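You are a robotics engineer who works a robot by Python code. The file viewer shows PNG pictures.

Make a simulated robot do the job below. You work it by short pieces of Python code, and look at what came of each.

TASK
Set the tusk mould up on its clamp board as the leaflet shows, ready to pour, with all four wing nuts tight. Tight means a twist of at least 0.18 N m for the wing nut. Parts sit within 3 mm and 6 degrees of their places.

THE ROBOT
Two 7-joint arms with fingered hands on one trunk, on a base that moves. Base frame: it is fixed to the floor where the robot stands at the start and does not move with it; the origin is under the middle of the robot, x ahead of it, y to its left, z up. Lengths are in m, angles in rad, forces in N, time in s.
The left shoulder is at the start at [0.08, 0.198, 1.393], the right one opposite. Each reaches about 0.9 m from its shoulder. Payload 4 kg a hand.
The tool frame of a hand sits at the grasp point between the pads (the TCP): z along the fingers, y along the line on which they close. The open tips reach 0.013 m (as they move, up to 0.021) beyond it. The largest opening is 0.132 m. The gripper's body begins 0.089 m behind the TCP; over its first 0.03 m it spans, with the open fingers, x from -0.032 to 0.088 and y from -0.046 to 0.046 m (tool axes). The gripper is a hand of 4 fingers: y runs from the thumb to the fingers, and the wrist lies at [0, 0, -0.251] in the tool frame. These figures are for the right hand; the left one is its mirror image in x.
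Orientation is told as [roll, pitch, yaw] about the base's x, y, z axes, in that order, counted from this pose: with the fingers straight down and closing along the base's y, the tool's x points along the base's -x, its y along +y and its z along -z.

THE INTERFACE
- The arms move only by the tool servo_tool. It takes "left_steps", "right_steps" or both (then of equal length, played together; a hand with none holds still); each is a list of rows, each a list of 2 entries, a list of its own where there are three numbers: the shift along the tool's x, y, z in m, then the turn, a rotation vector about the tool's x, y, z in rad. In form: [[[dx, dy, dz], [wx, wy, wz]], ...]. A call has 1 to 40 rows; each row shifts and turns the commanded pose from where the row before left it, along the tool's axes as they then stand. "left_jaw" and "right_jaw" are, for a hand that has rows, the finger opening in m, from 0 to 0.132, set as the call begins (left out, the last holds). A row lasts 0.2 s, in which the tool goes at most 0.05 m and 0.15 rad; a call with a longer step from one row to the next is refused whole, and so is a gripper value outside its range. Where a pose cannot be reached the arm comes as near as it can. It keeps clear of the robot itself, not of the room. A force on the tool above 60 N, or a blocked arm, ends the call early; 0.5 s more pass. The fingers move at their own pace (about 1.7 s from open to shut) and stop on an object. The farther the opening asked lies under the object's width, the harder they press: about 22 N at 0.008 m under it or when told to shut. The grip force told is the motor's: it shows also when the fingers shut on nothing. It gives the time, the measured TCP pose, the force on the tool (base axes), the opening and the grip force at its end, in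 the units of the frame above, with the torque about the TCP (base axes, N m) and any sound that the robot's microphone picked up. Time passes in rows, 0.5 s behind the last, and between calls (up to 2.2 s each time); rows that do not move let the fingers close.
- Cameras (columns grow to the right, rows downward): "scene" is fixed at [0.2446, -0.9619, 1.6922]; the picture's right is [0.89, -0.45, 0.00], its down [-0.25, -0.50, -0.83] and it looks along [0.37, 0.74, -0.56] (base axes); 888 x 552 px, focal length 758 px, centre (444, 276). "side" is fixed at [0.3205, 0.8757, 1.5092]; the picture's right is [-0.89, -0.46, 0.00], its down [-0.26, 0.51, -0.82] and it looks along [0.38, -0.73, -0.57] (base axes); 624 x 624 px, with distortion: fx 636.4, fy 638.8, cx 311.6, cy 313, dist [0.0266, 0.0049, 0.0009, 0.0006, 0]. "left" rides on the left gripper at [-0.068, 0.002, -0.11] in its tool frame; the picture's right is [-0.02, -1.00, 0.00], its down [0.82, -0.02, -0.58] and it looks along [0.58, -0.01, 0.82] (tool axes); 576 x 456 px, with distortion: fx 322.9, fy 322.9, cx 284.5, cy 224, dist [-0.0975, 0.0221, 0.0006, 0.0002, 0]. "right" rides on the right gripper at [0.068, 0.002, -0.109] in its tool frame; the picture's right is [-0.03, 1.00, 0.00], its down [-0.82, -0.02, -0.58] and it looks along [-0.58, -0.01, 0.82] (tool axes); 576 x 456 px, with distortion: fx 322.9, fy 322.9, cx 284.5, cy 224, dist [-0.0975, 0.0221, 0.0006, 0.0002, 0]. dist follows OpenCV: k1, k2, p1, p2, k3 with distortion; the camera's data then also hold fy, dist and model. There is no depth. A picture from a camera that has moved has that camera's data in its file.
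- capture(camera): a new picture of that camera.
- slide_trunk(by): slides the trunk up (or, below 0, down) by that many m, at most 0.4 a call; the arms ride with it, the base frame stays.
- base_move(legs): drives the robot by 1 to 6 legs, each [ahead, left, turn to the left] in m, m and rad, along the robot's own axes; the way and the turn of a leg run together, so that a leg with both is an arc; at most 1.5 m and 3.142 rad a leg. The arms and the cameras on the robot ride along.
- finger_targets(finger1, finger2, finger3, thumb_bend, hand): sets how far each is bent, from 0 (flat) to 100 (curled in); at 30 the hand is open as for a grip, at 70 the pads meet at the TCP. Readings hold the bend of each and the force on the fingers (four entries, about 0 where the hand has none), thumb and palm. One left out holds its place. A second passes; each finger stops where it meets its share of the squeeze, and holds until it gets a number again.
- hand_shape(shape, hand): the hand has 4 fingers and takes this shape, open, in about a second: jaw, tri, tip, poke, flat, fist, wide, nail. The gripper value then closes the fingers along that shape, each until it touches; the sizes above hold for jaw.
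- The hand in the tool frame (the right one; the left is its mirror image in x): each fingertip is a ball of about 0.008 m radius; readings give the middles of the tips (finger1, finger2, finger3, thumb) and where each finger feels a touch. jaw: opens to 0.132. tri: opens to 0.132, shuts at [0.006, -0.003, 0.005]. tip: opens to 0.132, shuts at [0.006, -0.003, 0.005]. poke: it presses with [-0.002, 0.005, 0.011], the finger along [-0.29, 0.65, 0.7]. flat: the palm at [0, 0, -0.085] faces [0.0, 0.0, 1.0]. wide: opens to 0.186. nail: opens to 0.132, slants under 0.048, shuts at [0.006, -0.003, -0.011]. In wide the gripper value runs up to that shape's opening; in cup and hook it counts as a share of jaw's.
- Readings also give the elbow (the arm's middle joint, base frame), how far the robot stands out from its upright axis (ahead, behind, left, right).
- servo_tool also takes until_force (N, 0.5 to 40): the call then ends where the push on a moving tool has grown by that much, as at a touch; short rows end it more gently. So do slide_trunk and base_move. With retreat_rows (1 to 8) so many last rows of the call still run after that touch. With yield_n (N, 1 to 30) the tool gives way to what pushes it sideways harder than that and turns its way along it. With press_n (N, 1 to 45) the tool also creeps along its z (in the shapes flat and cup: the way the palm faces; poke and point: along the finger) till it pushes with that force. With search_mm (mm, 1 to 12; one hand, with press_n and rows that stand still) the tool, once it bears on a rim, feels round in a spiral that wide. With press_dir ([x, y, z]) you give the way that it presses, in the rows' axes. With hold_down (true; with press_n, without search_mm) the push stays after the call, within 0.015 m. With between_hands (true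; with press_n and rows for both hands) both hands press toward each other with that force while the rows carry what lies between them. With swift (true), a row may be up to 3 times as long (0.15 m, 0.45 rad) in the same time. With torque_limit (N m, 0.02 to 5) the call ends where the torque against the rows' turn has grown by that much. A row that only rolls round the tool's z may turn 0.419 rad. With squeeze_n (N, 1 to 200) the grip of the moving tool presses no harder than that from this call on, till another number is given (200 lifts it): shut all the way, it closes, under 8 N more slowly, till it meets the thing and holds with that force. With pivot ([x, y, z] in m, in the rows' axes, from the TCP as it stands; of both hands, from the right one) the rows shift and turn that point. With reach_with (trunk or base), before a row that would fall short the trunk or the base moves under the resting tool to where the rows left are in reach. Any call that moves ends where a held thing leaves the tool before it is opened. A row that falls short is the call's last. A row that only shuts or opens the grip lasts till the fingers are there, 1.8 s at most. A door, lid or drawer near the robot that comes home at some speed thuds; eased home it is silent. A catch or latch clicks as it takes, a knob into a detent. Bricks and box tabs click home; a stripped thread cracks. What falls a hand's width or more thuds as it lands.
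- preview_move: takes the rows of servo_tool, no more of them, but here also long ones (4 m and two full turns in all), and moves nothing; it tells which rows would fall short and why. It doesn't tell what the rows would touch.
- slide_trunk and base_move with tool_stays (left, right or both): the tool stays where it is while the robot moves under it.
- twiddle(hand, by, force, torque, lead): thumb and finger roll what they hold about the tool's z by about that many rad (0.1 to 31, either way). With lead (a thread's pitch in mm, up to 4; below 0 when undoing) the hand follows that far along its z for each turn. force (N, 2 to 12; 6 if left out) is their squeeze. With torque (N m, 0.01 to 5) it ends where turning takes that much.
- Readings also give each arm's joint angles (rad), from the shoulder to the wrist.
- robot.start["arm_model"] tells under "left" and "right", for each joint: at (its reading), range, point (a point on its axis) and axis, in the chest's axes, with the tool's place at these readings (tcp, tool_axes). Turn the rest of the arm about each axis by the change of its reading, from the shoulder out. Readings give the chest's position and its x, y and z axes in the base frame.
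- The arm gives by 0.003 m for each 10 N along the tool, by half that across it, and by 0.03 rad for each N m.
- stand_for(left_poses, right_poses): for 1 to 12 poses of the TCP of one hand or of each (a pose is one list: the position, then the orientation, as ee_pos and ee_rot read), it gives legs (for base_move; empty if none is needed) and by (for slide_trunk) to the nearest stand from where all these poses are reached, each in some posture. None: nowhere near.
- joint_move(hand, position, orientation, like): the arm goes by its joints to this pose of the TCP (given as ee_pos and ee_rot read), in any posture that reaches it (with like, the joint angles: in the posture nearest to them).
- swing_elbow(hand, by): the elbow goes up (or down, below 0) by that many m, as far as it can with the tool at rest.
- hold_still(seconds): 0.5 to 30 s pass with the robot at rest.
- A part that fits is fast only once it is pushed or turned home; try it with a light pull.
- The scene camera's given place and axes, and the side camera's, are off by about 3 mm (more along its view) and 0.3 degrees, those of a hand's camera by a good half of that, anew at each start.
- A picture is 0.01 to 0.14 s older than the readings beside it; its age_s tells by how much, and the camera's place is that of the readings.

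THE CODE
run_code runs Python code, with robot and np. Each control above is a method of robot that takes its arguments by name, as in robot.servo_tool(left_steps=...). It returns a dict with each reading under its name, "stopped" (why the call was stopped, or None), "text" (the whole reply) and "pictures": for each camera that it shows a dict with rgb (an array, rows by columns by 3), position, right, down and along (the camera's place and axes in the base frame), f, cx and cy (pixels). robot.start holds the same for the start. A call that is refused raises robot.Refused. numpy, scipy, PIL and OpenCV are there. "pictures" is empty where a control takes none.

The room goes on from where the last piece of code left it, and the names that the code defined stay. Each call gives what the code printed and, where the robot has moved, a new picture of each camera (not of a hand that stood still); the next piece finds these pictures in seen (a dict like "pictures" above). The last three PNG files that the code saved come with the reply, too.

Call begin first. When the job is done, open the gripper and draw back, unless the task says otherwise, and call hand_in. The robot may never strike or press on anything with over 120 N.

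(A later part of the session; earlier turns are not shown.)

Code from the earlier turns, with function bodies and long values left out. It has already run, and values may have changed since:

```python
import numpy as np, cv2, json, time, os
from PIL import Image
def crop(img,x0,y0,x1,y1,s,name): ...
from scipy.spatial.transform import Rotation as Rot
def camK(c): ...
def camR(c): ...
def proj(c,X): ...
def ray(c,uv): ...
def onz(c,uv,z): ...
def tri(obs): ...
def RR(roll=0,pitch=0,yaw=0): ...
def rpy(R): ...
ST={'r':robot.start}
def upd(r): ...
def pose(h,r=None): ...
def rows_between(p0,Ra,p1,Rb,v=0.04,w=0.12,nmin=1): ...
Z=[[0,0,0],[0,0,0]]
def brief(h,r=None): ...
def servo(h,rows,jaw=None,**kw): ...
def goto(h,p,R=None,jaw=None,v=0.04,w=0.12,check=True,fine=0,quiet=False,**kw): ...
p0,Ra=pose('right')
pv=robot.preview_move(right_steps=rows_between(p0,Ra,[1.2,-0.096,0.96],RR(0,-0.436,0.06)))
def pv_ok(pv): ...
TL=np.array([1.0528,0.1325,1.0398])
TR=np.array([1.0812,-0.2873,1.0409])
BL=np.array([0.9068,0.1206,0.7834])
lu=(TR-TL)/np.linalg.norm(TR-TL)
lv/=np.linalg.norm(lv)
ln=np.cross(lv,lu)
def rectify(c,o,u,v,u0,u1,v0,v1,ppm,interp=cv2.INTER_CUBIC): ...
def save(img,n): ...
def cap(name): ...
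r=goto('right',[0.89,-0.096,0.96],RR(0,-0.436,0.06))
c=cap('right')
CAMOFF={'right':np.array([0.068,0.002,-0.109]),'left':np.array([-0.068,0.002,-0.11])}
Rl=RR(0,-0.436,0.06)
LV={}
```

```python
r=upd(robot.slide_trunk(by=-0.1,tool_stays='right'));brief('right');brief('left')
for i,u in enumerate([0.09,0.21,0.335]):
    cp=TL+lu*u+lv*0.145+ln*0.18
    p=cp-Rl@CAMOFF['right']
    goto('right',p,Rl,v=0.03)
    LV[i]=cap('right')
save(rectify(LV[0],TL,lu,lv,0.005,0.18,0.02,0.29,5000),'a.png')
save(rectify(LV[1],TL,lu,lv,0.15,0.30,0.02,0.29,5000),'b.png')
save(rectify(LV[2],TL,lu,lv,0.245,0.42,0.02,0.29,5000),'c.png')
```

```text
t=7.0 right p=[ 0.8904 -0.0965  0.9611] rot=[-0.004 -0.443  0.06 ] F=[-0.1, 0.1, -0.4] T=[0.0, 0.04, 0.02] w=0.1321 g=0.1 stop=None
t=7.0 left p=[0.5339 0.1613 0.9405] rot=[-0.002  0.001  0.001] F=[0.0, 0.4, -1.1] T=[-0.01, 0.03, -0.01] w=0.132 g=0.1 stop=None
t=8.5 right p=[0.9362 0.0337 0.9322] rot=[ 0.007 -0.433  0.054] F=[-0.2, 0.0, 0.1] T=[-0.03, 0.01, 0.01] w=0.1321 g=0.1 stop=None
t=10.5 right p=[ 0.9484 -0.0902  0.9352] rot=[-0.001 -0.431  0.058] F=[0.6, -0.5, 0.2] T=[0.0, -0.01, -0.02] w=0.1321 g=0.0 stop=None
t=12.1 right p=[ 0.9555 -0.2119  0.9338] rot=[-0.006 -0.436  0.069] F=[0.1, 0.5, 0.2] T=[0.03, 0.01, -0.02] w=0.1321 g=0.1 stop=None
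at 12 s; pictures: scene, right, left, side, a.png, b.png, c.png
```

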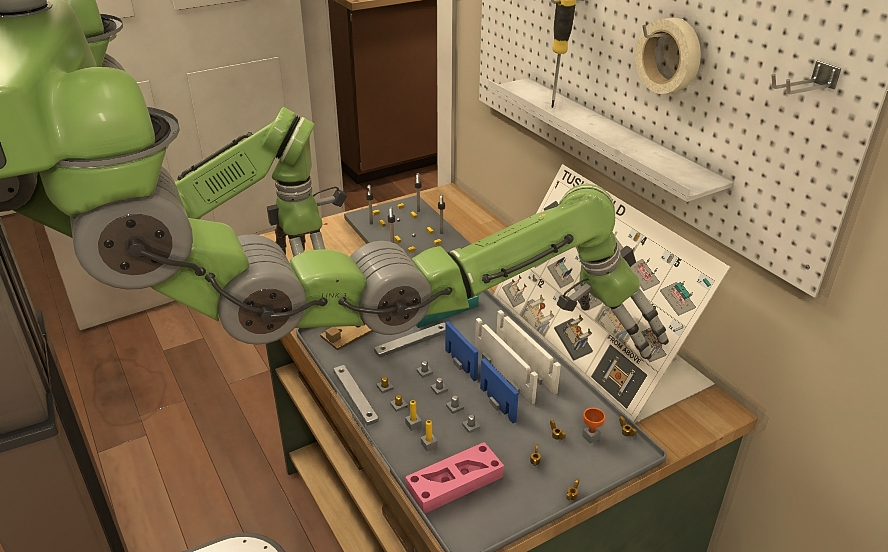

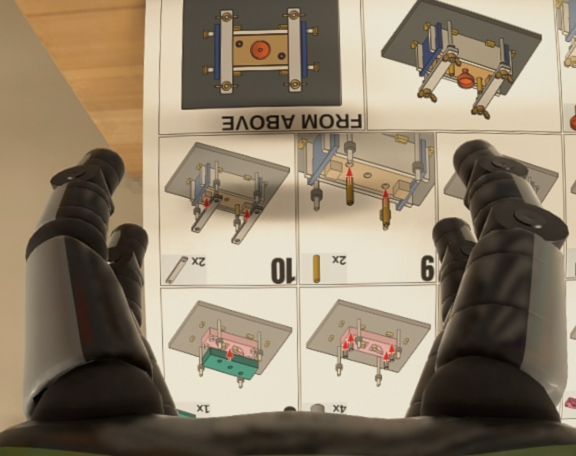

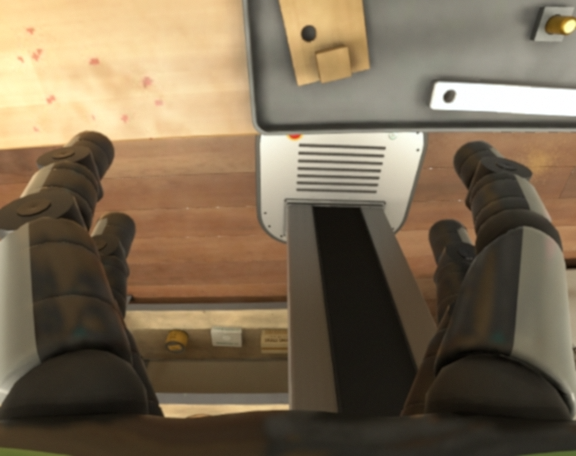

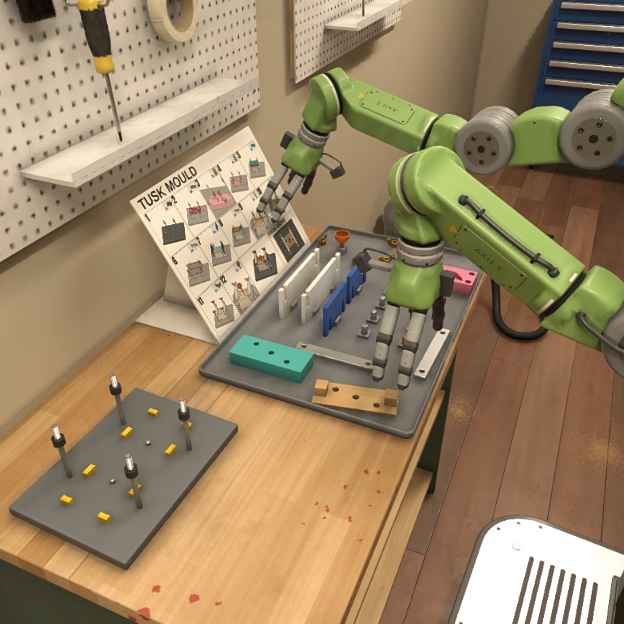

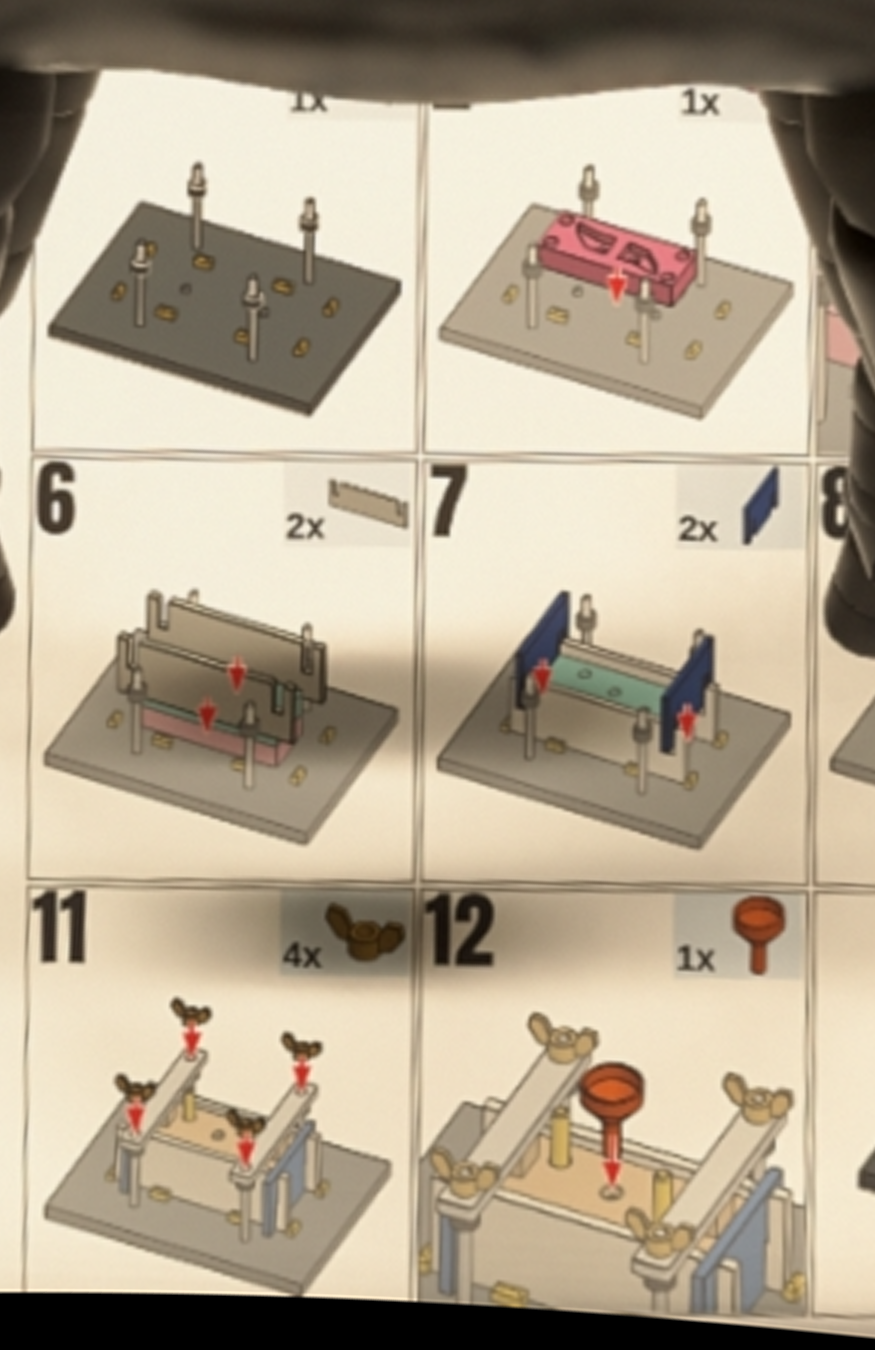

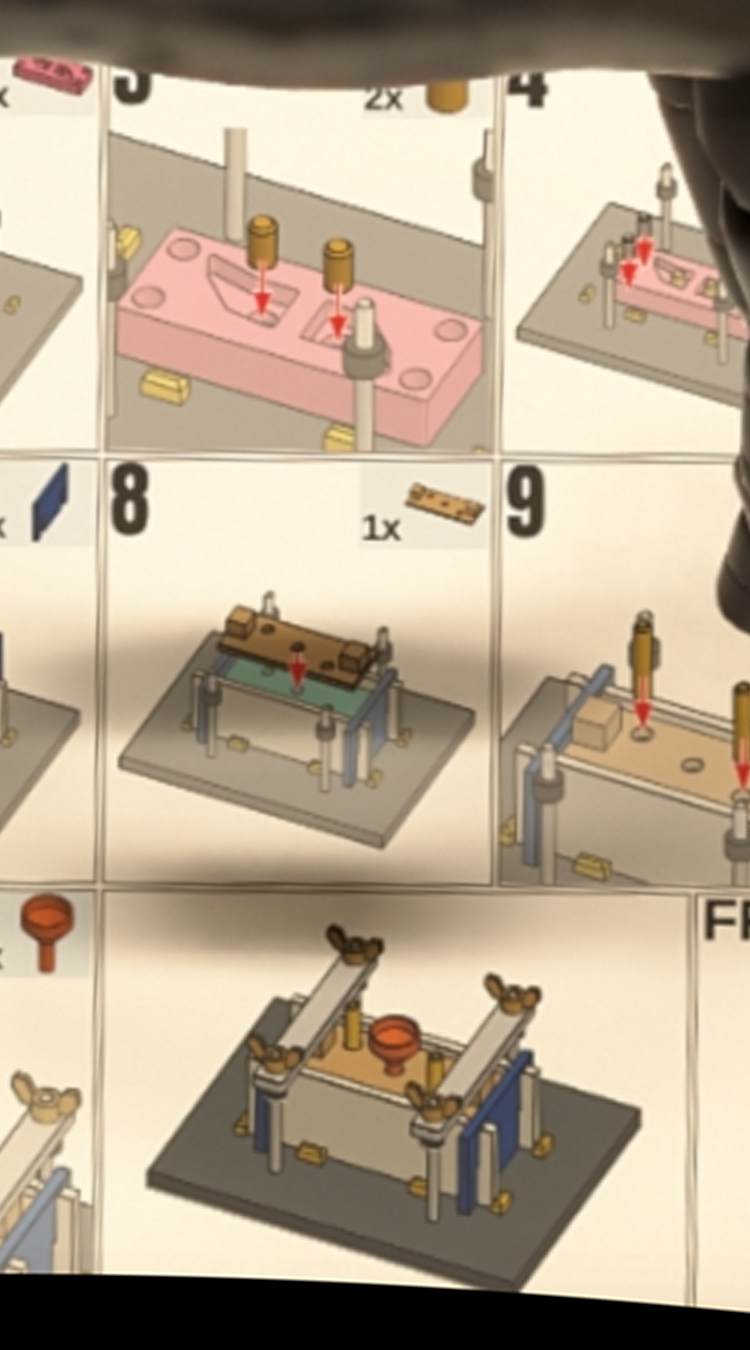

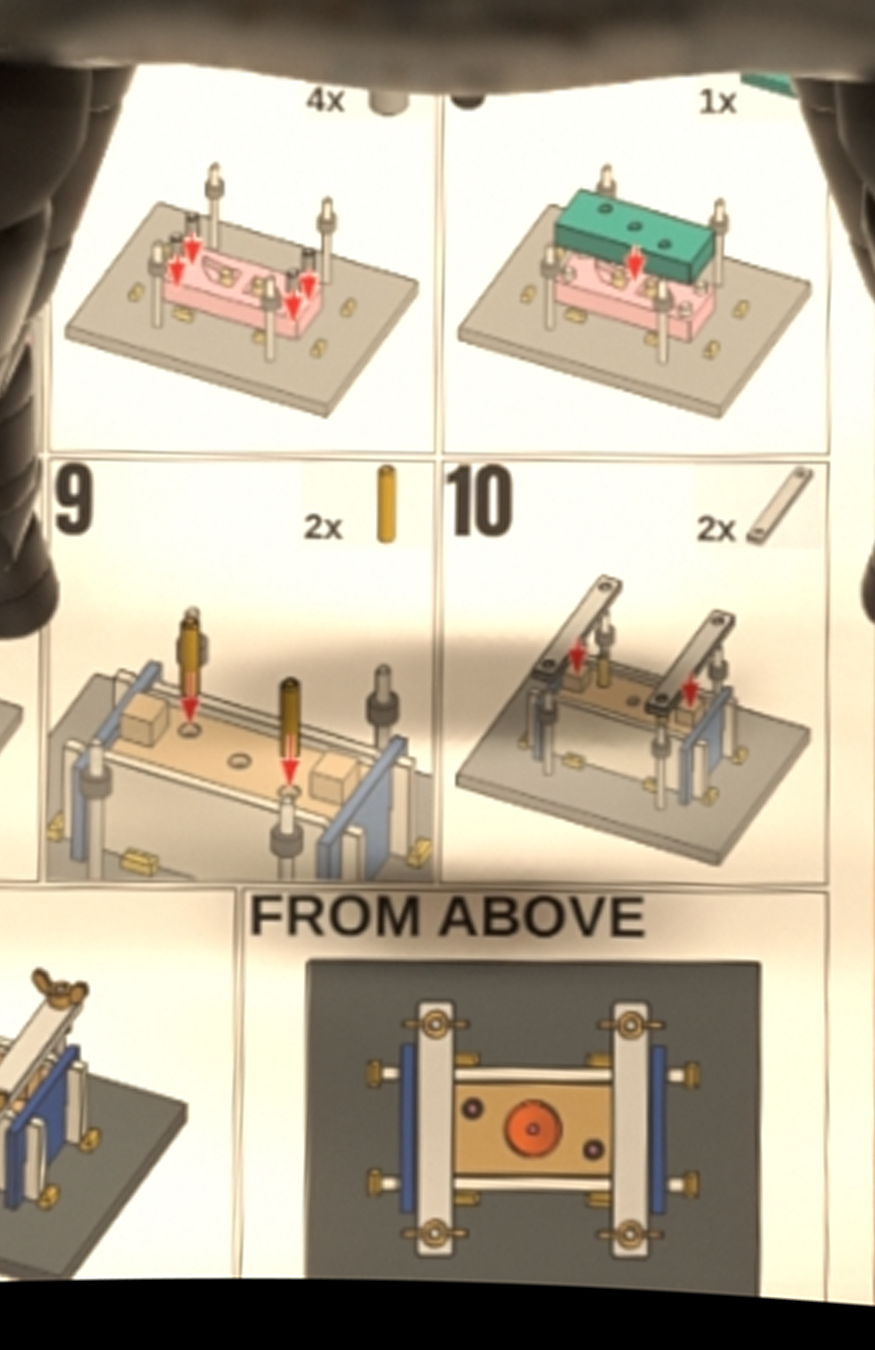

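```python
def shot(h='right'):
    r=robot.capture(camera=h); c=dict(r['pictures'][h]); 
    if h+'_ee_pos' in r: upd(r)
    c['tp'],c['tR']=pose(h); return c
r=robot.capture(camera='right'); print([k for k in r.keys()]); 
cp=TL+lu*0.30+lv*0.145+ln*0.22
goto('right',cp-Rl@CAMOFF['right'],Rl,v=0.03)
TS=[]
seq=[Z,Z,Z,[[0.001,0,0],[0,0,0]],[[0.001,0,0],[0,0,0]],[[0.001,0,0],[0,0,0]],[[-0.001,0,0],[0,0,0]],[[-0.001,0,0],[0,0,0]],[[-0.001,0,0],[0,0,0]],
  [[0,0.001,0],[0,0,0]],[[0,0.001,0],[0,0,0]],[[0,-0.001,0],[0,0,0]],[[0,-0.001,0],[0,0,0]],[[0,0.02,0],[0,0,0]],[[0,-0.02,0],[0,0,0]],Z,[[0,0,-0.02],[0,0,0]],[[0,0,0.02],[0,0,0]],Z]
c=shot();TS.append(c)
for s in seq:
    servo('right',[s]); TS.append(shot())
g0=cv2.cvtColor(TS[0]['rgb'],cv2.COLOR_RGB2GRAY)
mask=np.zeros_like(g0);mask[30:390,160:410]=255
pts=cv2.goodFeaturesToTrack(g0,400,0.02,5,mask=mask)
v=ray(TS[0],pts.reshape(-1,2)); X=TS[0]['position']+v*(((TL-TS[0]['position'])@ln)/(v@ln))[:,None]
for s,c in zip([Z]+seq,TS):
    g=cv2.cvtColor(c['rgb'],cv2.COLOR_RGB2GRAY)
    pr=proj(c,X).astype(np.float32).reshape(-1,1,2)
    q,st,e=cv2.calcOpticalFlowPyrLK(g0,g,pts,pr.copy(),winSize=(15,15),maxLevel=2,flags=cv2.OPTFLOW_USE_INITIAL_FLOW)
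    d=np.median((q-pts).reshape(-1,2),0); dp=np.median((pr-pts).reshape(-1,2),0)
    print(s[0],'read d(mm)',np.round(TS[0]['tR'].T@(c['tp']-TS[0]['tp'])*1e3,1),'rot(mrad)',np.round(Rot.from_matrix(TS[0]['tR'].T@c['tR']).as_rotvec()*1e3,1),'px real',np.round(d,2),'pred',np.round(dp,2),'camoff',np.round(c['tR'].T@(c['position']-c['tp'])*1e3,1))
```

```text
['stopped', 'text', 'taken', 'pictures']
t=12.9 right p=[ 0.9176 -0.1792  0.9554] rot=[ 0.002 -0.444  0.056] F=[0.0, 0.3, 0.1] T=[-0.01, 0.01, 0.0] w=0.1321 g=0.1 stop=None
[0, 0, 0] read d(mm) [0. 0. 0.] rot(mrad) [0. 0. 0.] px real [0. 0.] pred [0. 0.] camoff [  68.5    1.5 -108.9]
[0, 0, 0] read d(mm) [-1.8 -0.4  0.2] rot(mrad) [-1.9  4.  -1.8] px real [0.9  0.65] pred [1.11 0.28] camoff [  69.7    1.4 -107.2]
[0, 0, 0] read d(mm) [-0.6 -0.9  0.7] rot(mrad) [-1.9  4.  -1.8] px real [0.38 0.37] pred [-0.86 -0.83] camoff [  68.8    3.2 -109.8]
[0, 0, 0] read d(mm) [-0.8 -1.   1.4] rot(mrad) [-1.9  4.  -1.8] px real [0.55 0.65] pred [0.23 0.94] camoff [  69.1    2.5 -108.7]
[0.001, 0, 0] read d(mm) [ 0.9 -0.7  1.3] rot(mrad) [-1.9  4.  -1.8] px real [0.96 1.86] pred [-0.28  1.95] camoff [  68.6    2.4 -108.9]
[0.001, 0, 0] read d(mm) [ 1.5 -0.7  1. ] rot(mrad) [-1.9  4.  -1.8] px real [1.21 2.84] pred [0.1  2.49] camoff [  69.     2.3 -109.6]
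[0.001, 0, 0] read d(mm) [ 2.6 -2.3  1.3] rot(mrad) [-1.9  4.  -1.8] px real [1.66 3.85] pred [1.66 5.29] camoff [  69.1    3.  -108.1]
[-0.001, 0, 0] read d(mm) [ 2.7 -2.4  1.1] rot(mrad) [-1.9  4.  -1.8] px real [1.78 3.84] pred [1.82 5.31] camoff [  69.1    3.  -108. ]
[-0.001, 0, 0] read d(mm) [ 0.9 -1.7  2.9] rot(mrad) [-1.9  4.  -1.8] px real [1.77 2.82] pred [2.32 3.76] camoff [  69.1    1.6 -109. ]
[-0.001, 0, 0] read d(mm) [-0.4 -0.8  1.9] rot(mrad) [-1.9  4.  -1.8] px real [1.38 1.35] pred [1.85 1.05] camoff [  69.     0.9 -108.7]
[0, 0.001, 0] read d(mm) [-0.1 -1.1  1.6] rot(mrad) [-1.9  4.  -1.8] px real [0.52 1.63] pred [0.07 1.78] camoff [  69.8    2.8 -109.3]
[0, 0.001, 0] read d(mm) [-0.3 -0.9  1.4] rot(mrad) [-1.9  4.  -1.8] px real [0.18 1.42] pred [-0.37  1.46] camoff [  69.8    2.8 -109.2]
[0, -0.001, 0] read d(mm) [ 0.9 -0.7  1.1] rot(mrad) [-1.9  4.  -1.8] px real [-0.29  1.37] pred [-0.69  1.49] camoff [  68.6    2.8 -108.9]
[0, -0.001, 0] read d(mm) [ 0.7 -1.2  1. ] rot(mrad) [-1.9  4.  -1.8] px real [2.08 0.91] pred [2.45 1.65] camoff [  68.7    1.  -108.6]
[0, 0.02, 0] read d(mm) [ 1.  18.7  1.5] rot(mrad) [ 0.1  4.  -1.8] px real [-27.16   1.94] pred [-27.22   1.7 ] camoff [  67.4    2.1 -108.3]
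[0, -0.02, 0] read d(mm) [ 0.1 -1.4  1.9] rot(mrad) [-2.9  4.  -1.8] px real [1.54 0.87] pred [-0.45  1.07] camoff [  68.     3.2 -108.4]
[0, 0, 0] read d(mm) [ 1.2 -2.1  1.8] rot(mrad) [-1.9  4.  -1.8] px real [1.23 2.38] pred [1.37 3.27] camoff [  68.8    2.9 -108.7]
[0, 0, -0.02] read d(mm) [  0.5   0.1 -19.9] rot(mrad) [-0.  1.  0.] px real [  0.5  -12.69] pred [ -0.06 -13.2 ] camoff [  68.1    1.2 -109.1]
[0, 0, 0.02] read d(mm) [-0.1  0.4  1.2] rot(mrad) [-1.4  6.  -0.9] px real [0.35 1.01] pred [-0.58  1.99] camoff [  68.6    1.2 -107. ]
[0, 0, 0] read d(mm) [ 1.3 -0.5  2.2] rot(mrad) [-1.4  5.  -0.9] px real [0.25 0.84] pred [0.03 1.97] camoff [  67.4    1.7 -108.6]
at 22 s; pictures: scene, right, side
```

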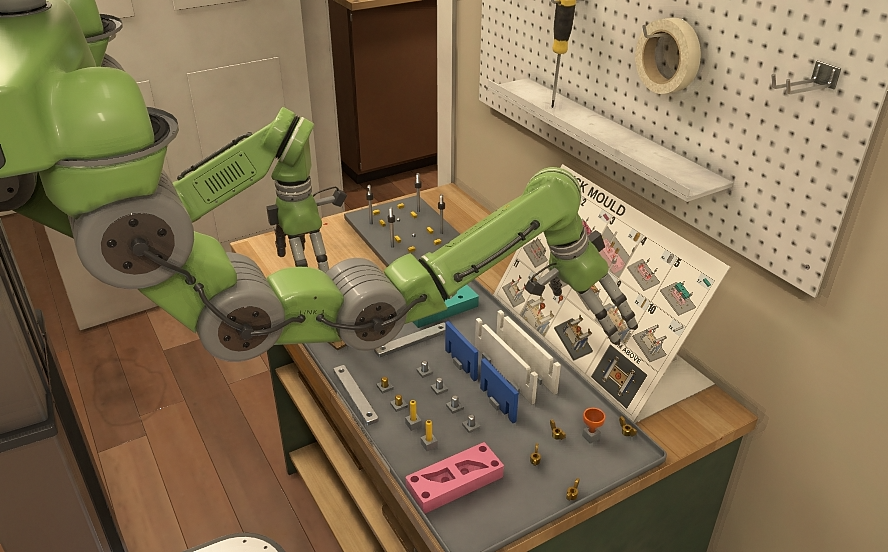

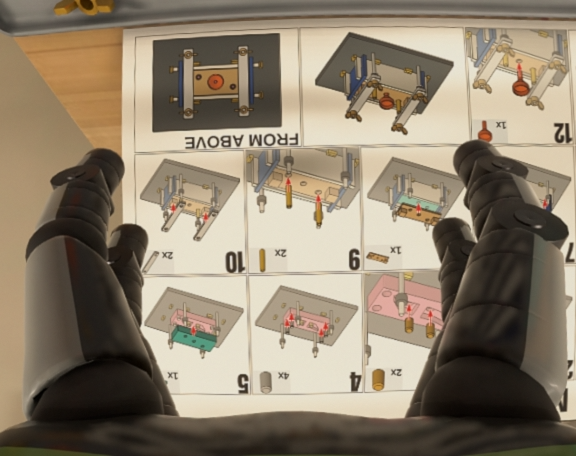

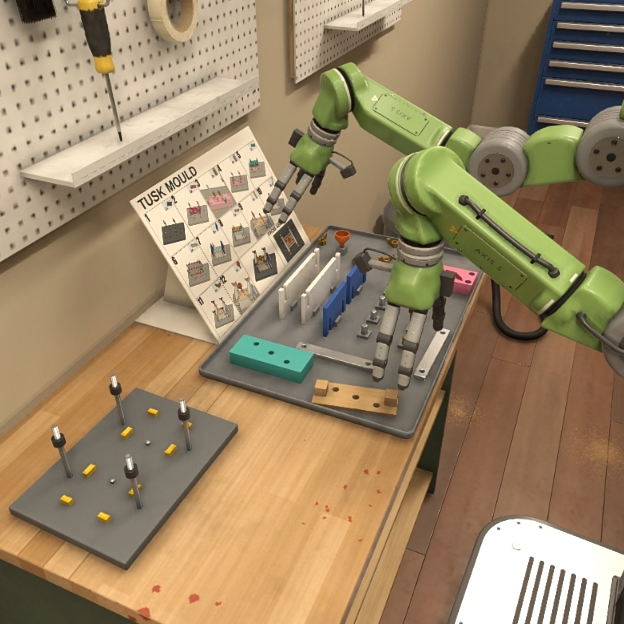

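```python
goto('right',[0.78,-0.2,0.98],RR(0,0,0))
goto('left',[0.50,0.33,1.0],RR(0,0,0))
SV=[]
for p,e in [([0.78,-0.29,0.90],(0,0.0,0)),([0.72,-0.29,0.90],(0,0.25,0)),([0.60,-0.26,0.90],(0,0.1,0)),([0.60,-0.14,0.90],(0,0.1,0)),([0.60,-0.02,0.90],(0,0.1,0)),([0.72,-0.14,0.92],(0,0.2,0)),([0.72,0.0,0.92],(0,0.2,0)),([0.72,0.11,0.91],(0,0.2,0)),([0.60,0.11,0.90],(0,0.1,0))]:
    try:
        goto('right',p,RR(*e)); servo('right',[Z]); SV.append(shot())
    except RuntimeError as ex: print(p,str(ex)[:300])
def sheet(imgs,cols,s=1):
    h,w=imgs[0].shape[:2]; rows=(len(imgs)+cols-1)//cols
    o=np.zeros((rows*h,cols*w,3),np.uint8)
    for i,im in enumerate(imgs): o[i//cols*h:i//cols*h+im.shape[0],i%cols*w:i%cols*w+im.shape[1]]=im
    return cv2.resize(o,None,fx=s,fy=s,interpolation=cv2.INTER_CUBIC) if s!=1 else o
save(sheet([c['rgb'] for c in SV],3),'a.png')
```

```text
t=22.9 right p=[ 0.7813 -0.2014  0.9809] rot=[ 0.003 -0.004 -0.002] F=[0.5, 0.4, 0.0] T=[0.01, 0.01, 0.0] w=0.1321 g=0.0 stop=None
Traceback (most recent call last):
  File "code10", line 3, in <module>
    goto('left',[0.50,0.33,1.0],RR(0,0,0))
    ~~~~^^^^^^^^^^^^^^^^^^^^^^^^^^^^^^^^^^
  File "code5", line 13, in goto
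    if not pv_ok(pv): raise RuntimeError('preview: '+pv['text'])
                      ^^^^^^^^^^^^^^^^^^^^^^^^^^^^^^^^^^^^^^^^^^
RuntimeError: preview: left hand would fall short: row 2, 3, 4, 5 (row 2: the arm would meet the robot's body; short by 0.005 m and 0.0 rad; the last pose is in reach with the trunk moved by 0.1 m; with reach_with the robot looks for a place from which the rows are in reach)
left fingertips at the last pose, as now bent (base frame): [[0.517, 0.404, 0.996], [0.481, 0.404, 0.996], [0.481, 0.256, 0.996], [0.517, 0.256, 0.996]]
at 23 s; pictures: scene, right, side
```

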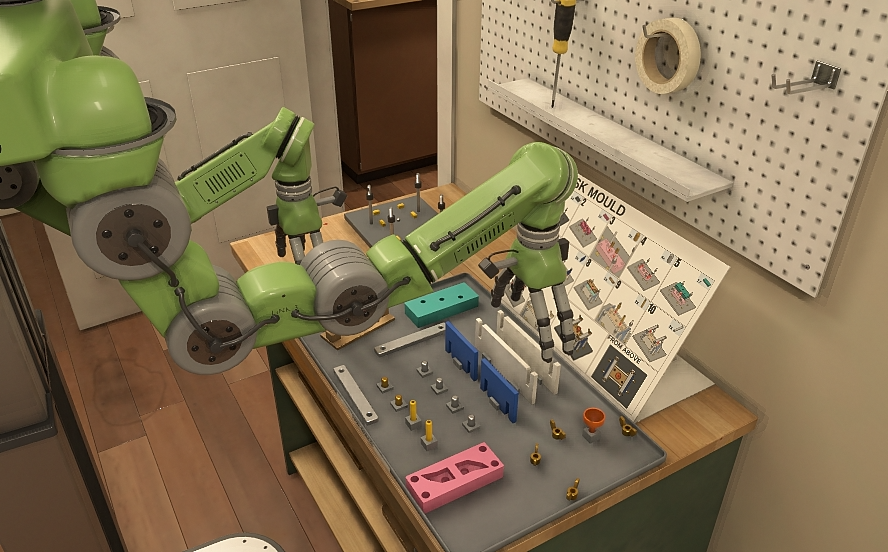

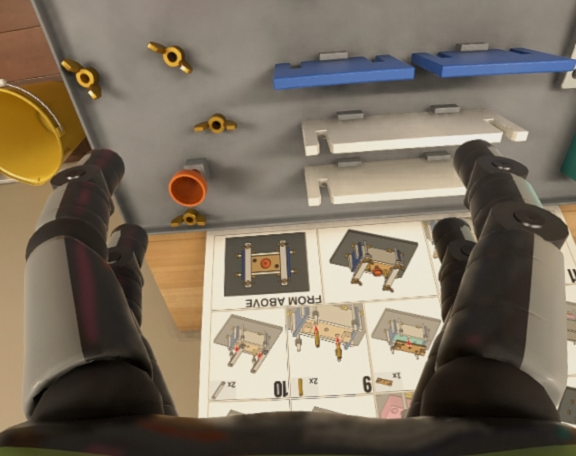

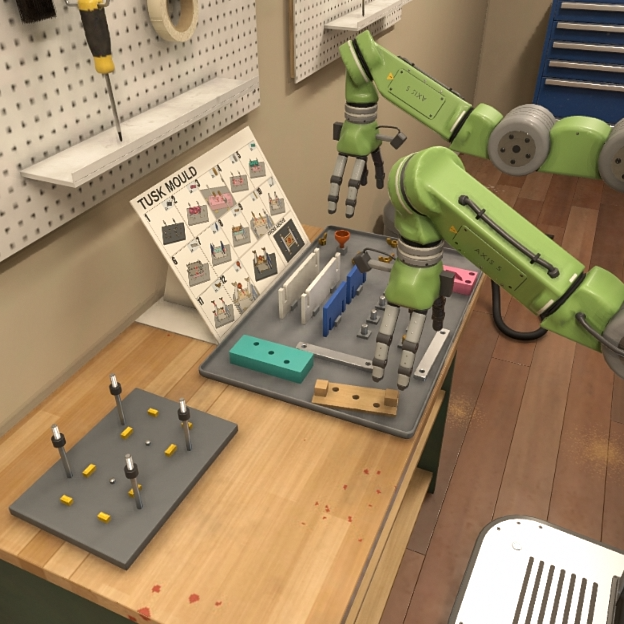

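```python
goto('left',[0.53,0.38,0.96],RR(0,0,0.5))
SV=[]
for p,e in [([0.78,-0.29,0.90],(0,0.0,0)),([0.72,-0.29,0.90],(0,0.25,0)),([0.60,-0.26,0.90],(0,0.1,0)),([0.60,-0.14,0.90],(0,0.1,0)),([0.60,-0.02,0.90],(0,0.1,0)),([0.72,-0.14,0.92],(0,0.2,0)),([0.72,0.0,0.92],(0,0.2,0)),([0.72,0.11,0.91],(0,0.2,0)),([0.60,0.11,0.90],(0,0.1,0))]:
    try:
        goto('right',p,RR(*e)); servo('right',[Z]); SV.append(shot())
    except RuntimeError as ex: print(p,str(ex)[:300])
def sheet(imgs,cols,s=1):
    h=max(i.shape[0] for i in imgs);w=max(i.shape[1] for i in imgs); rows=(len(imgs)+cols-1)//cols
    o=np.zeros((rows*h,cols*w,3),np.uint8)
    for i,im in enumerate(imgs): o[i//cols*h:i//cols*h+im.shape[0],i%cols*w:i%cols*w+im.shape[1]]=im
    return cv2.resize(o,None,fx=s,fy=s,interpolation=cv2.INTER_CUBIC) if s!=1 else o
save(sheet([c['rgb'] for c in SV],3),'a.png')
```

```text
Traceback (most recent call last):
  File "code11", line 2, in <module>
    goto('left',[0.53,0.38,0.96],RR(0,0,0.5))
    ~~~~^^^^^^^^^^^^^^^^^^^^^^^^^^^^^^^^^^^^^
  File "code5", line 13, in goto
    if not pv_ok(pv): raise RuntimeError('preview: '+pv['text'])
                      ^^^^^^^^^^^^^^^^^^^^^^^^^^^^^^^^^^^^^^^^^^
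RuntimeError: preview: left hand would fall short: row 2, 3, 4, 5, 6 (row 2: the arm would meet the robot's body; short by 0.008 m and 0.017 rad; the last pose is in reach with the trunk moved by 0.05 m; with reach_with the robot looks for a place from which the rows are in reach)
left fingertips at the last pose, as now bent (base frame): [[0.509, 0.453, 0.956], [0.478, 0.436, 0.956], [0.549, 0.306, 0.956], [0.58, 0.324, 0.956]]
at 23 s; pictures: scene, side
```

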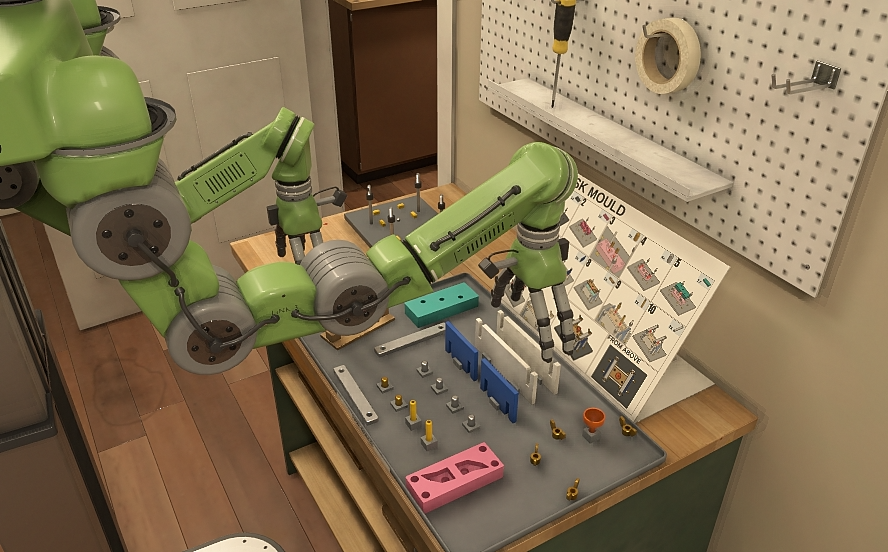

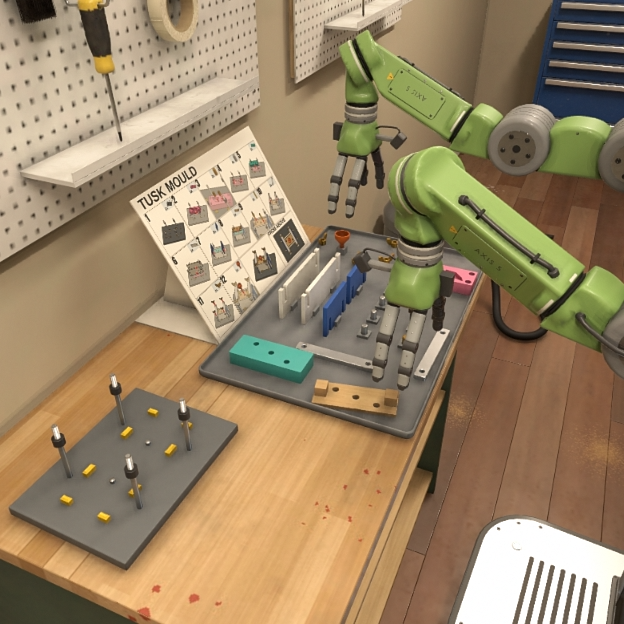

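```python
def sheet(imgs,cols,s=1):
    h=max(i.shape[0] for i in imgs);w=max(i.shape[1] for i in imgs); rows=(len(imgs)+cols-1)//cols
    o=np.zeros((rows*h,cols*w,3),np.uint8)
    for i,im in enumerate(imgs): o[i//cols*h:i//cols*h+im.shape[0],i%cols*w:i%cols*w+im.shape[1]]=im
    return cv2.resize(o,None,fx=s,fy=s,interpolation=cv2.INTER_CUBIC) if s!=1 else o
for p,e in [([0.64,0.2,0.96],(0,-0.1,0)),([0.62,0.45,0.98],(0,-0.3,0.5))]:
    try: goto('left',p,RR(*e))
    except RuntimeError as ex: print(p,str(ex)[:300])
SV=[]
if pose('left')[0][1]>0.4:
  for p,e in [([0.78,-0.29,0.90],(0,0.0,0)),([0.72,-0.29,0.90],(0,0.25,0)),([0.60,-0.26,0.90],(0,0.1,0)),([0.60,-0.14,0.90],(0,0.1,0)),([0.60,-0.02,0.90],(0,0.1,0)),([0.72,-0.14,0.92],(0,0.2,0)),([0.72,0.0,0.92],(0,0.2,0)),([0.72,0.11,0.91],(0,0.2,0)),([0.60,0.11,0.90],(0,0.1,0))]:
    try:
        goto('right',p,RR(*e)); servo('right',[Z]); SV.append(shot())
    except RuntimeError as ex: print(p,str(ex)[:300])
  save(sheet([c['rgb'] for c in SV],3),'a.png')
```

```text
t=24.1 left p=[0.6399 0.2008 0.9608] rot=[ 0.001 -0.097  0.002] F=[0.6, -0.2, -0.3] T=[-0.01, -0.02, 0.03] w=0.132 g=0.0 stop=None
t=26.1 left p=[0.622  0.4503 0.9812] rot=[-0.004 -0.308  0.501] F=[-0.3, 0.6, -0.2] T=[-0.01, 0.01, 0.03] w=0.132 g=0.1 stop=None
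t=27.4 right p=[ 0.7795 -0.2898  0.8996] rot=[ 0.004  0.002 -0.001] F=[-0.2, -0.5, 0.4] T=[0.02, 0.0, -0.01] w=0.1321 g=0.1 stop=None
t=28.8 right p=[ 0.721  -0.2904  0.8998] rot=[-0.002  0.249  0.   ] F=[-0.2, -0.3, 0.3] T=[0.0, 0.03, -0.02] w=0.1321 g=0.0 stop=None
t=30.4 right p=[ 0.6003 -0.2601  0.9001] rot=[-0.006  0.1    0.003] F=[0.0, -0.3, -1.1] T=[-0.03, -0.03, 0.02] w=0.1321 g=0.0 stop=None
t=32.7 right p=[ 0.6    -0.1425  0.9024] rot=[-0.002  0.1    0.002] F=[-0.7, -0.1, -0.6] T=[0.0, 0.06, -0.01] w=0.1321 g=0.1 stop=None
t=34.8 right p=[ 0.6002 -0.0196  0.901 ] rot=[0.    0.1   0.003] F=[-0.1, 0.2, 0.4] T=[0.01, -0.05, 0.0] w=0.1321 g=0.0 stop=None
t=36.6 right p=[ 0.7206 -0.1406  0.9191] rot=[0.005 0.206 0.003] F=[-0.7, 0.0, -0.4] T=[-0.01, -0.01, 0.04] w=0.1321 g=0.0 stop=None
t=39.2 right p=[ 0.7185 -0.0022  0.9198] rot=[-0.007  0.197  0.001] F=[-0.2, 0.4, -0.5] T=[-0.06, 0.01, 0.01] w=0.1321 g=0.0 stop=None
t=40.9 right p=[0.7208 0.1112 0.9105] rot=[ 0.     0.197 -0.009] F=[-0.8, 1.0, -0.8] T=[-0.01, -0.01, 0.07] w=0.1321 g=0.1 stop=None
t=43.3 right p=[0.6021 0.1095 0.9008] rot=[0.005 0.105 0.002] F=[0.7, -0.3, 0.2] T=[0.0, -0.04, 0.01] w=0.1321 g=0.0 stop=None
at 44 s; pictures: scene, right, left, side, a.png
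```

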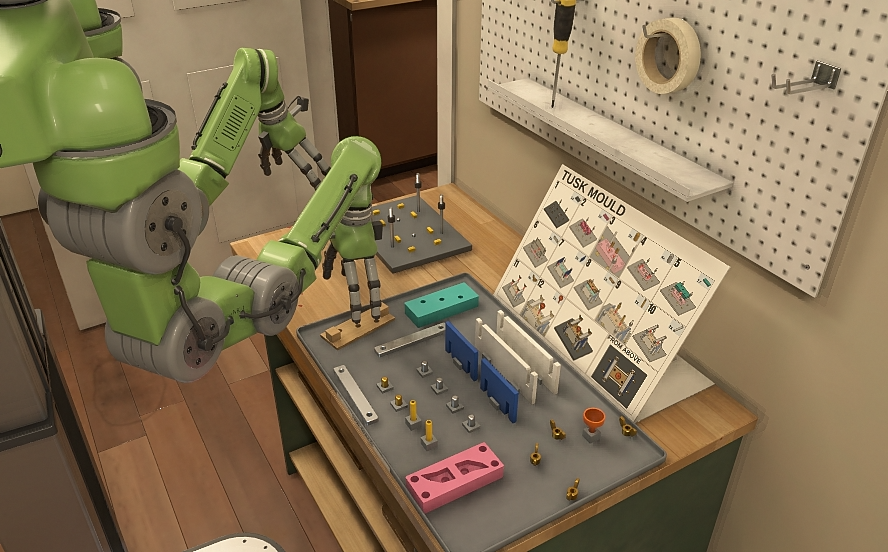

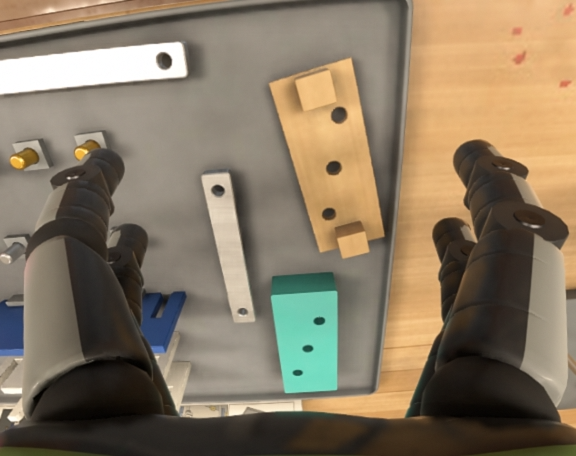

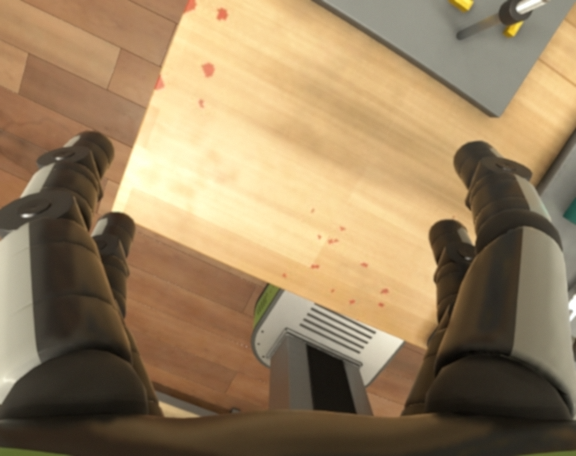

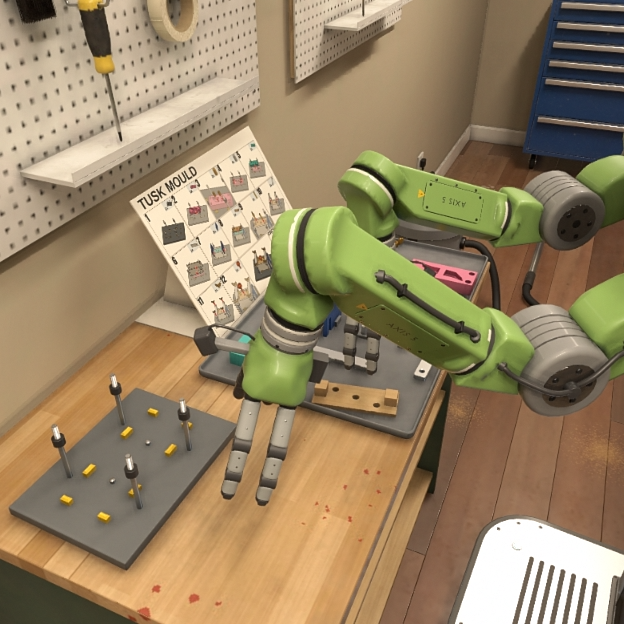

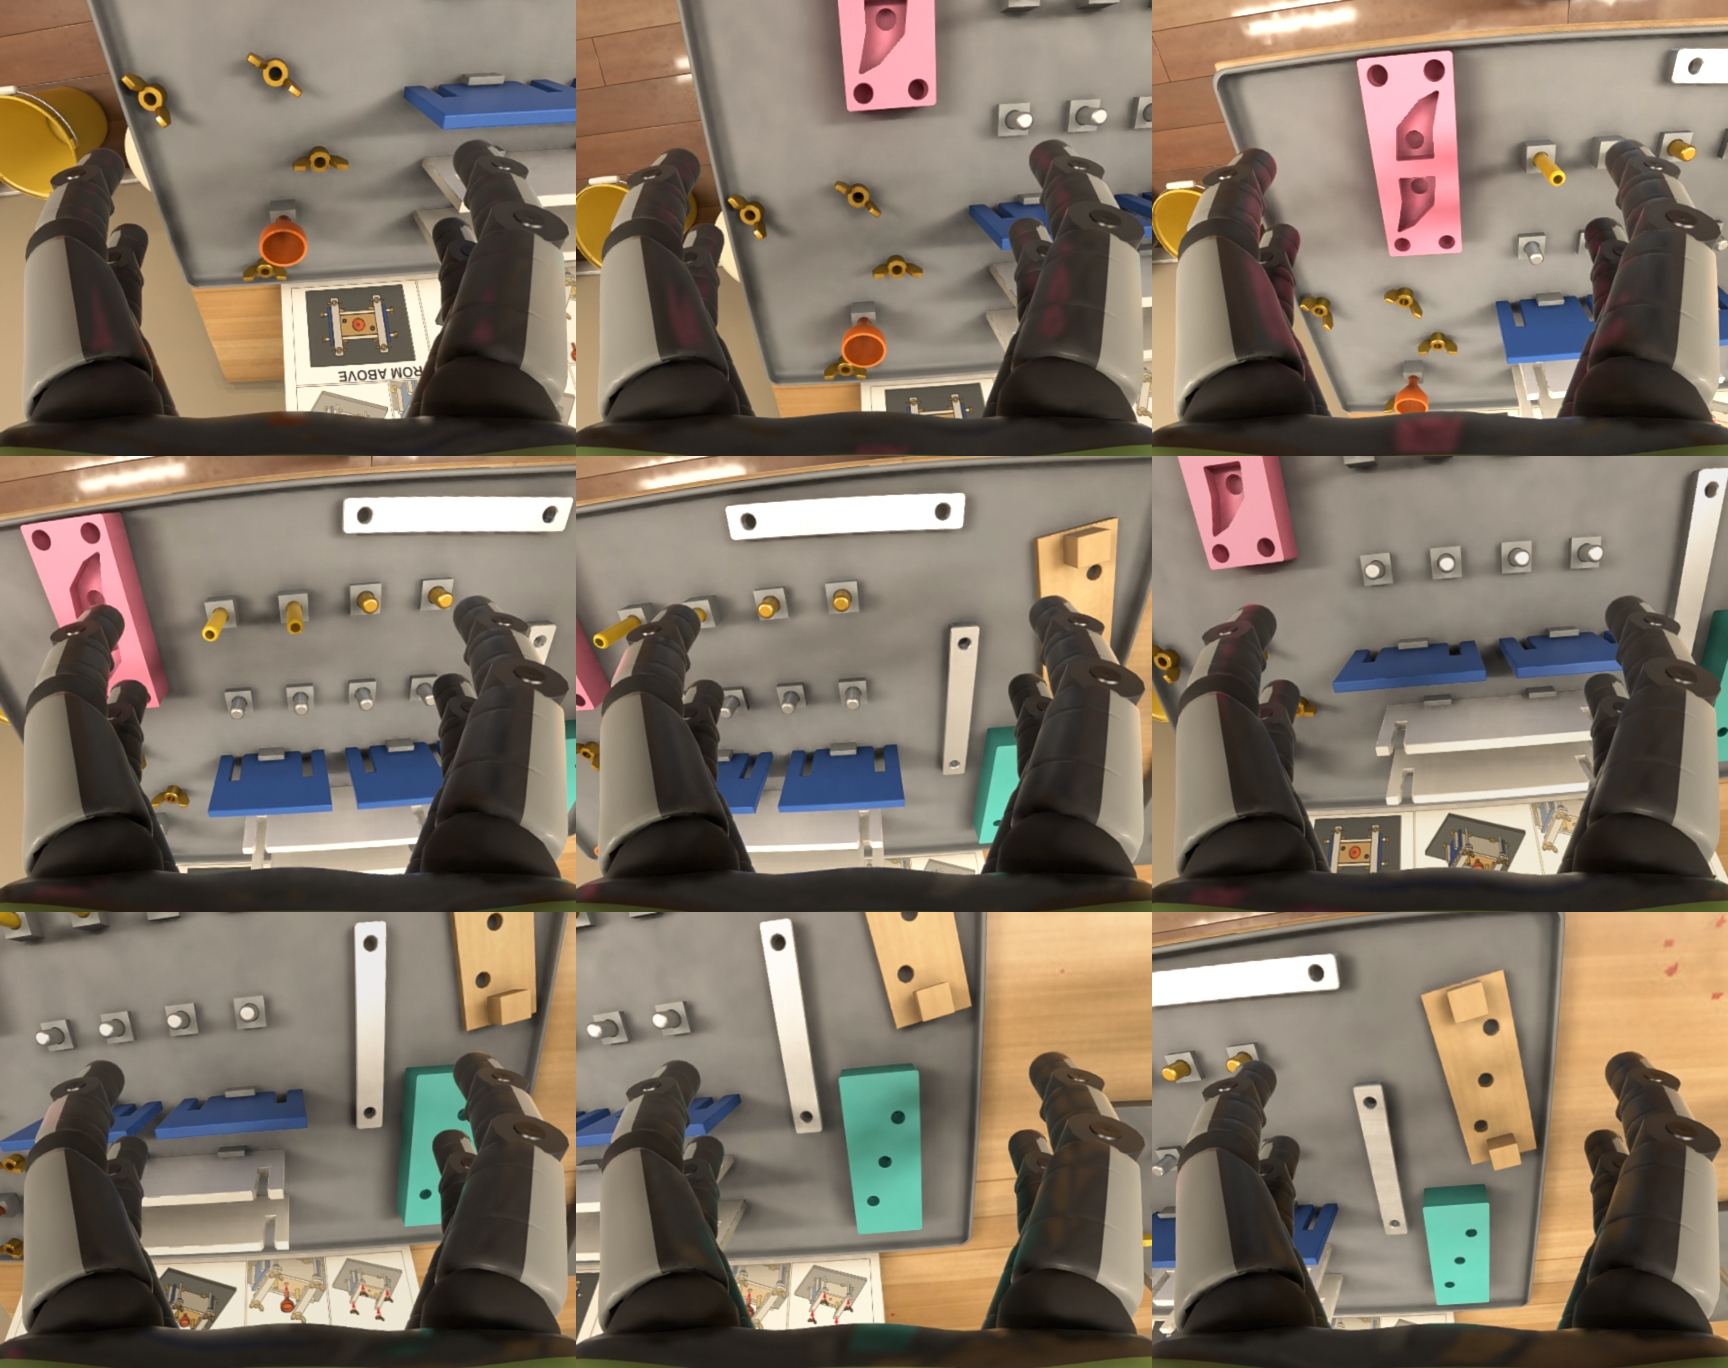

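```python
def lookpose(target,yaw,tilt,dist,h='right',off=0.35):
    # camera sees target at 'off' rad above its axis (toward the fingers' free window)
    R=Rot.from_euler('z',yaw).as_matrix()@RR(0,tilt,0)
    a=0.617-off; sx=-1 if h=='right' else 1
    d=R@np.array([sx*np.sin(a),0,np.cos(a)])
    return np.array(target)-d*dist-R@CAMOFF[h],R
CV=[]
for tgt,yaw,tilt,dist in [((0.62,-0.2,0.79),0,0.2,0.2),((0.62,-0.2,0.79),0.7,0.2,0.2),((0.62,-0.2,0.79),1.4,0.2,0.2),((0.62,-0.2,0.79),2.1,0.2,0.2),((0.62,-0.2,0.79),2.9,0.2,0.2),((0.62,-0.2,0.79),2.9,-0.15,0.24),((0.62,-0.2,0.79),1.5,-0.25,0.22),((0.62,-0.2,0.79),-0.7,0.1,0.2),((0.62,-0.2,0.79),-1.5,0.2,0.2),((0.62,-0.2,0.79),-1.5,-0.25,0.22),((0.62,-0.2,0.79),-2.1,0.1,0.21),((0.62,-0.25,0.79),0,0.1,0.17)]:
    p,R=lookpose(tgt,yaw,tilt,dist)
    try:
        goto('right',p,R,w=0.14); servo('right',[Z]); CV.append(shot())
    except RuntimeError as ex: print(p,yaw,str(ex)[:300])
save(sheet([c['rgb'] for c in CV],4,0.75),'a.png')
```

```text
t=46.5 right p=[ 0.6516 -0.2024  0.8706] rot=[0.    0.192 0.003] F=[-0.2, -0.1, -0.6] T=[0.0, 0.01, -0.03] w=0.1321 g=0.1 stop=None
t=48.2 right p=[ 0.6457 -0.1807  0.8701] rot=[0.004 0.204 0.699] F=[0.9, -0.4, 0.4] T=[0.04, 0.0, 0.03] w=0.1321 g=0.0 stop=None
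t=50.0 right p=[ 0.6263 -0.1696  0.8694] rot=[-0.002  0.2    1.399] F=[-0.5, -0.4, 0.1] T=[0.01, 0.0, 0.0] w=0.1321 g=0.1 stop=None
t=52.0 right p=[ 0.6062 -0.1718  0.8673] rot=[0.002 0.203 2.11 ] F=[0.3, -0.8, 0.1] T=[0.01, -0.02, -0.05] w=0.1321 g=0.1 stop=None
t=54.0 right p=[ 0.5888 -0.1904  0.8697] rot=[-0.006  0.2    2.895] F=[-0.4, 0.0, 0.4] T=[0.01, 0.03, 0.01] w=0.1321 g=0.0 stop=None
t=55.4 right p=[ 0.634  -0.2013  0.9115] rot=[ 0.    -0.154  2.896] F=[-0.6, 0.6, -0.1] T=[0.0, 0.0, -0.01] w=0.1321 g=0.1 stop=None
t=58.5 right p=[ 0.6213 -0.2171  0.8928] rot=[ 0.003 -0.248  1.495] F=[0.1, -0.3, 0.6] T=[0.01, 0.02, 0.0] w=0.1321 g=0.1 stop=None
t=62.6 right p=[ 0.6358 -0.2156  0.871 ] rot=[ 0.001  0.101 -0.695] F=[-0.5, 0.9, 0.7] T=[-0.02, 0.01, -0.05] w=0.1321 g=0.1 stop=None
t=64.8 right p=[ 0.6188 -0.2312  0.8702] rot=[-0.004  0.201 -1.503] F=[-0.1, 0.7, -0.2] T=[0.0, 0.01, 0.02] w=0.1321 g=0.1 stop=None
t=66.4 right p=[ 0.6165 -0.1837  0.8927] rot=[ 0.003 -0.252 -1.501] F=[-0.4, 0.4, 0.6] T=[0.02, 0.0, -0.04] w=0.1321 g=0.1 stop=None
t=68.2 right p=[ 0.6073 -0.2192  0.8819] rot=[ 0.003  0.105 -2.096] F=[0.0, 0.7, 0.4] T=[0.0, -0.01, -0.02] w=0.1321 g=0.0 stop=None
t=71.9 right p=[ 0.6479 -0.2525  0.8414] rot=[-0.004  0.108  0.001] F=[-0.7, 0.2, 0.1] T=[0.02, -0.01, 0.02] w=0.1321 g=0.2 stop=None
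at 72 s; pictures: scene, right, side, a.png
```

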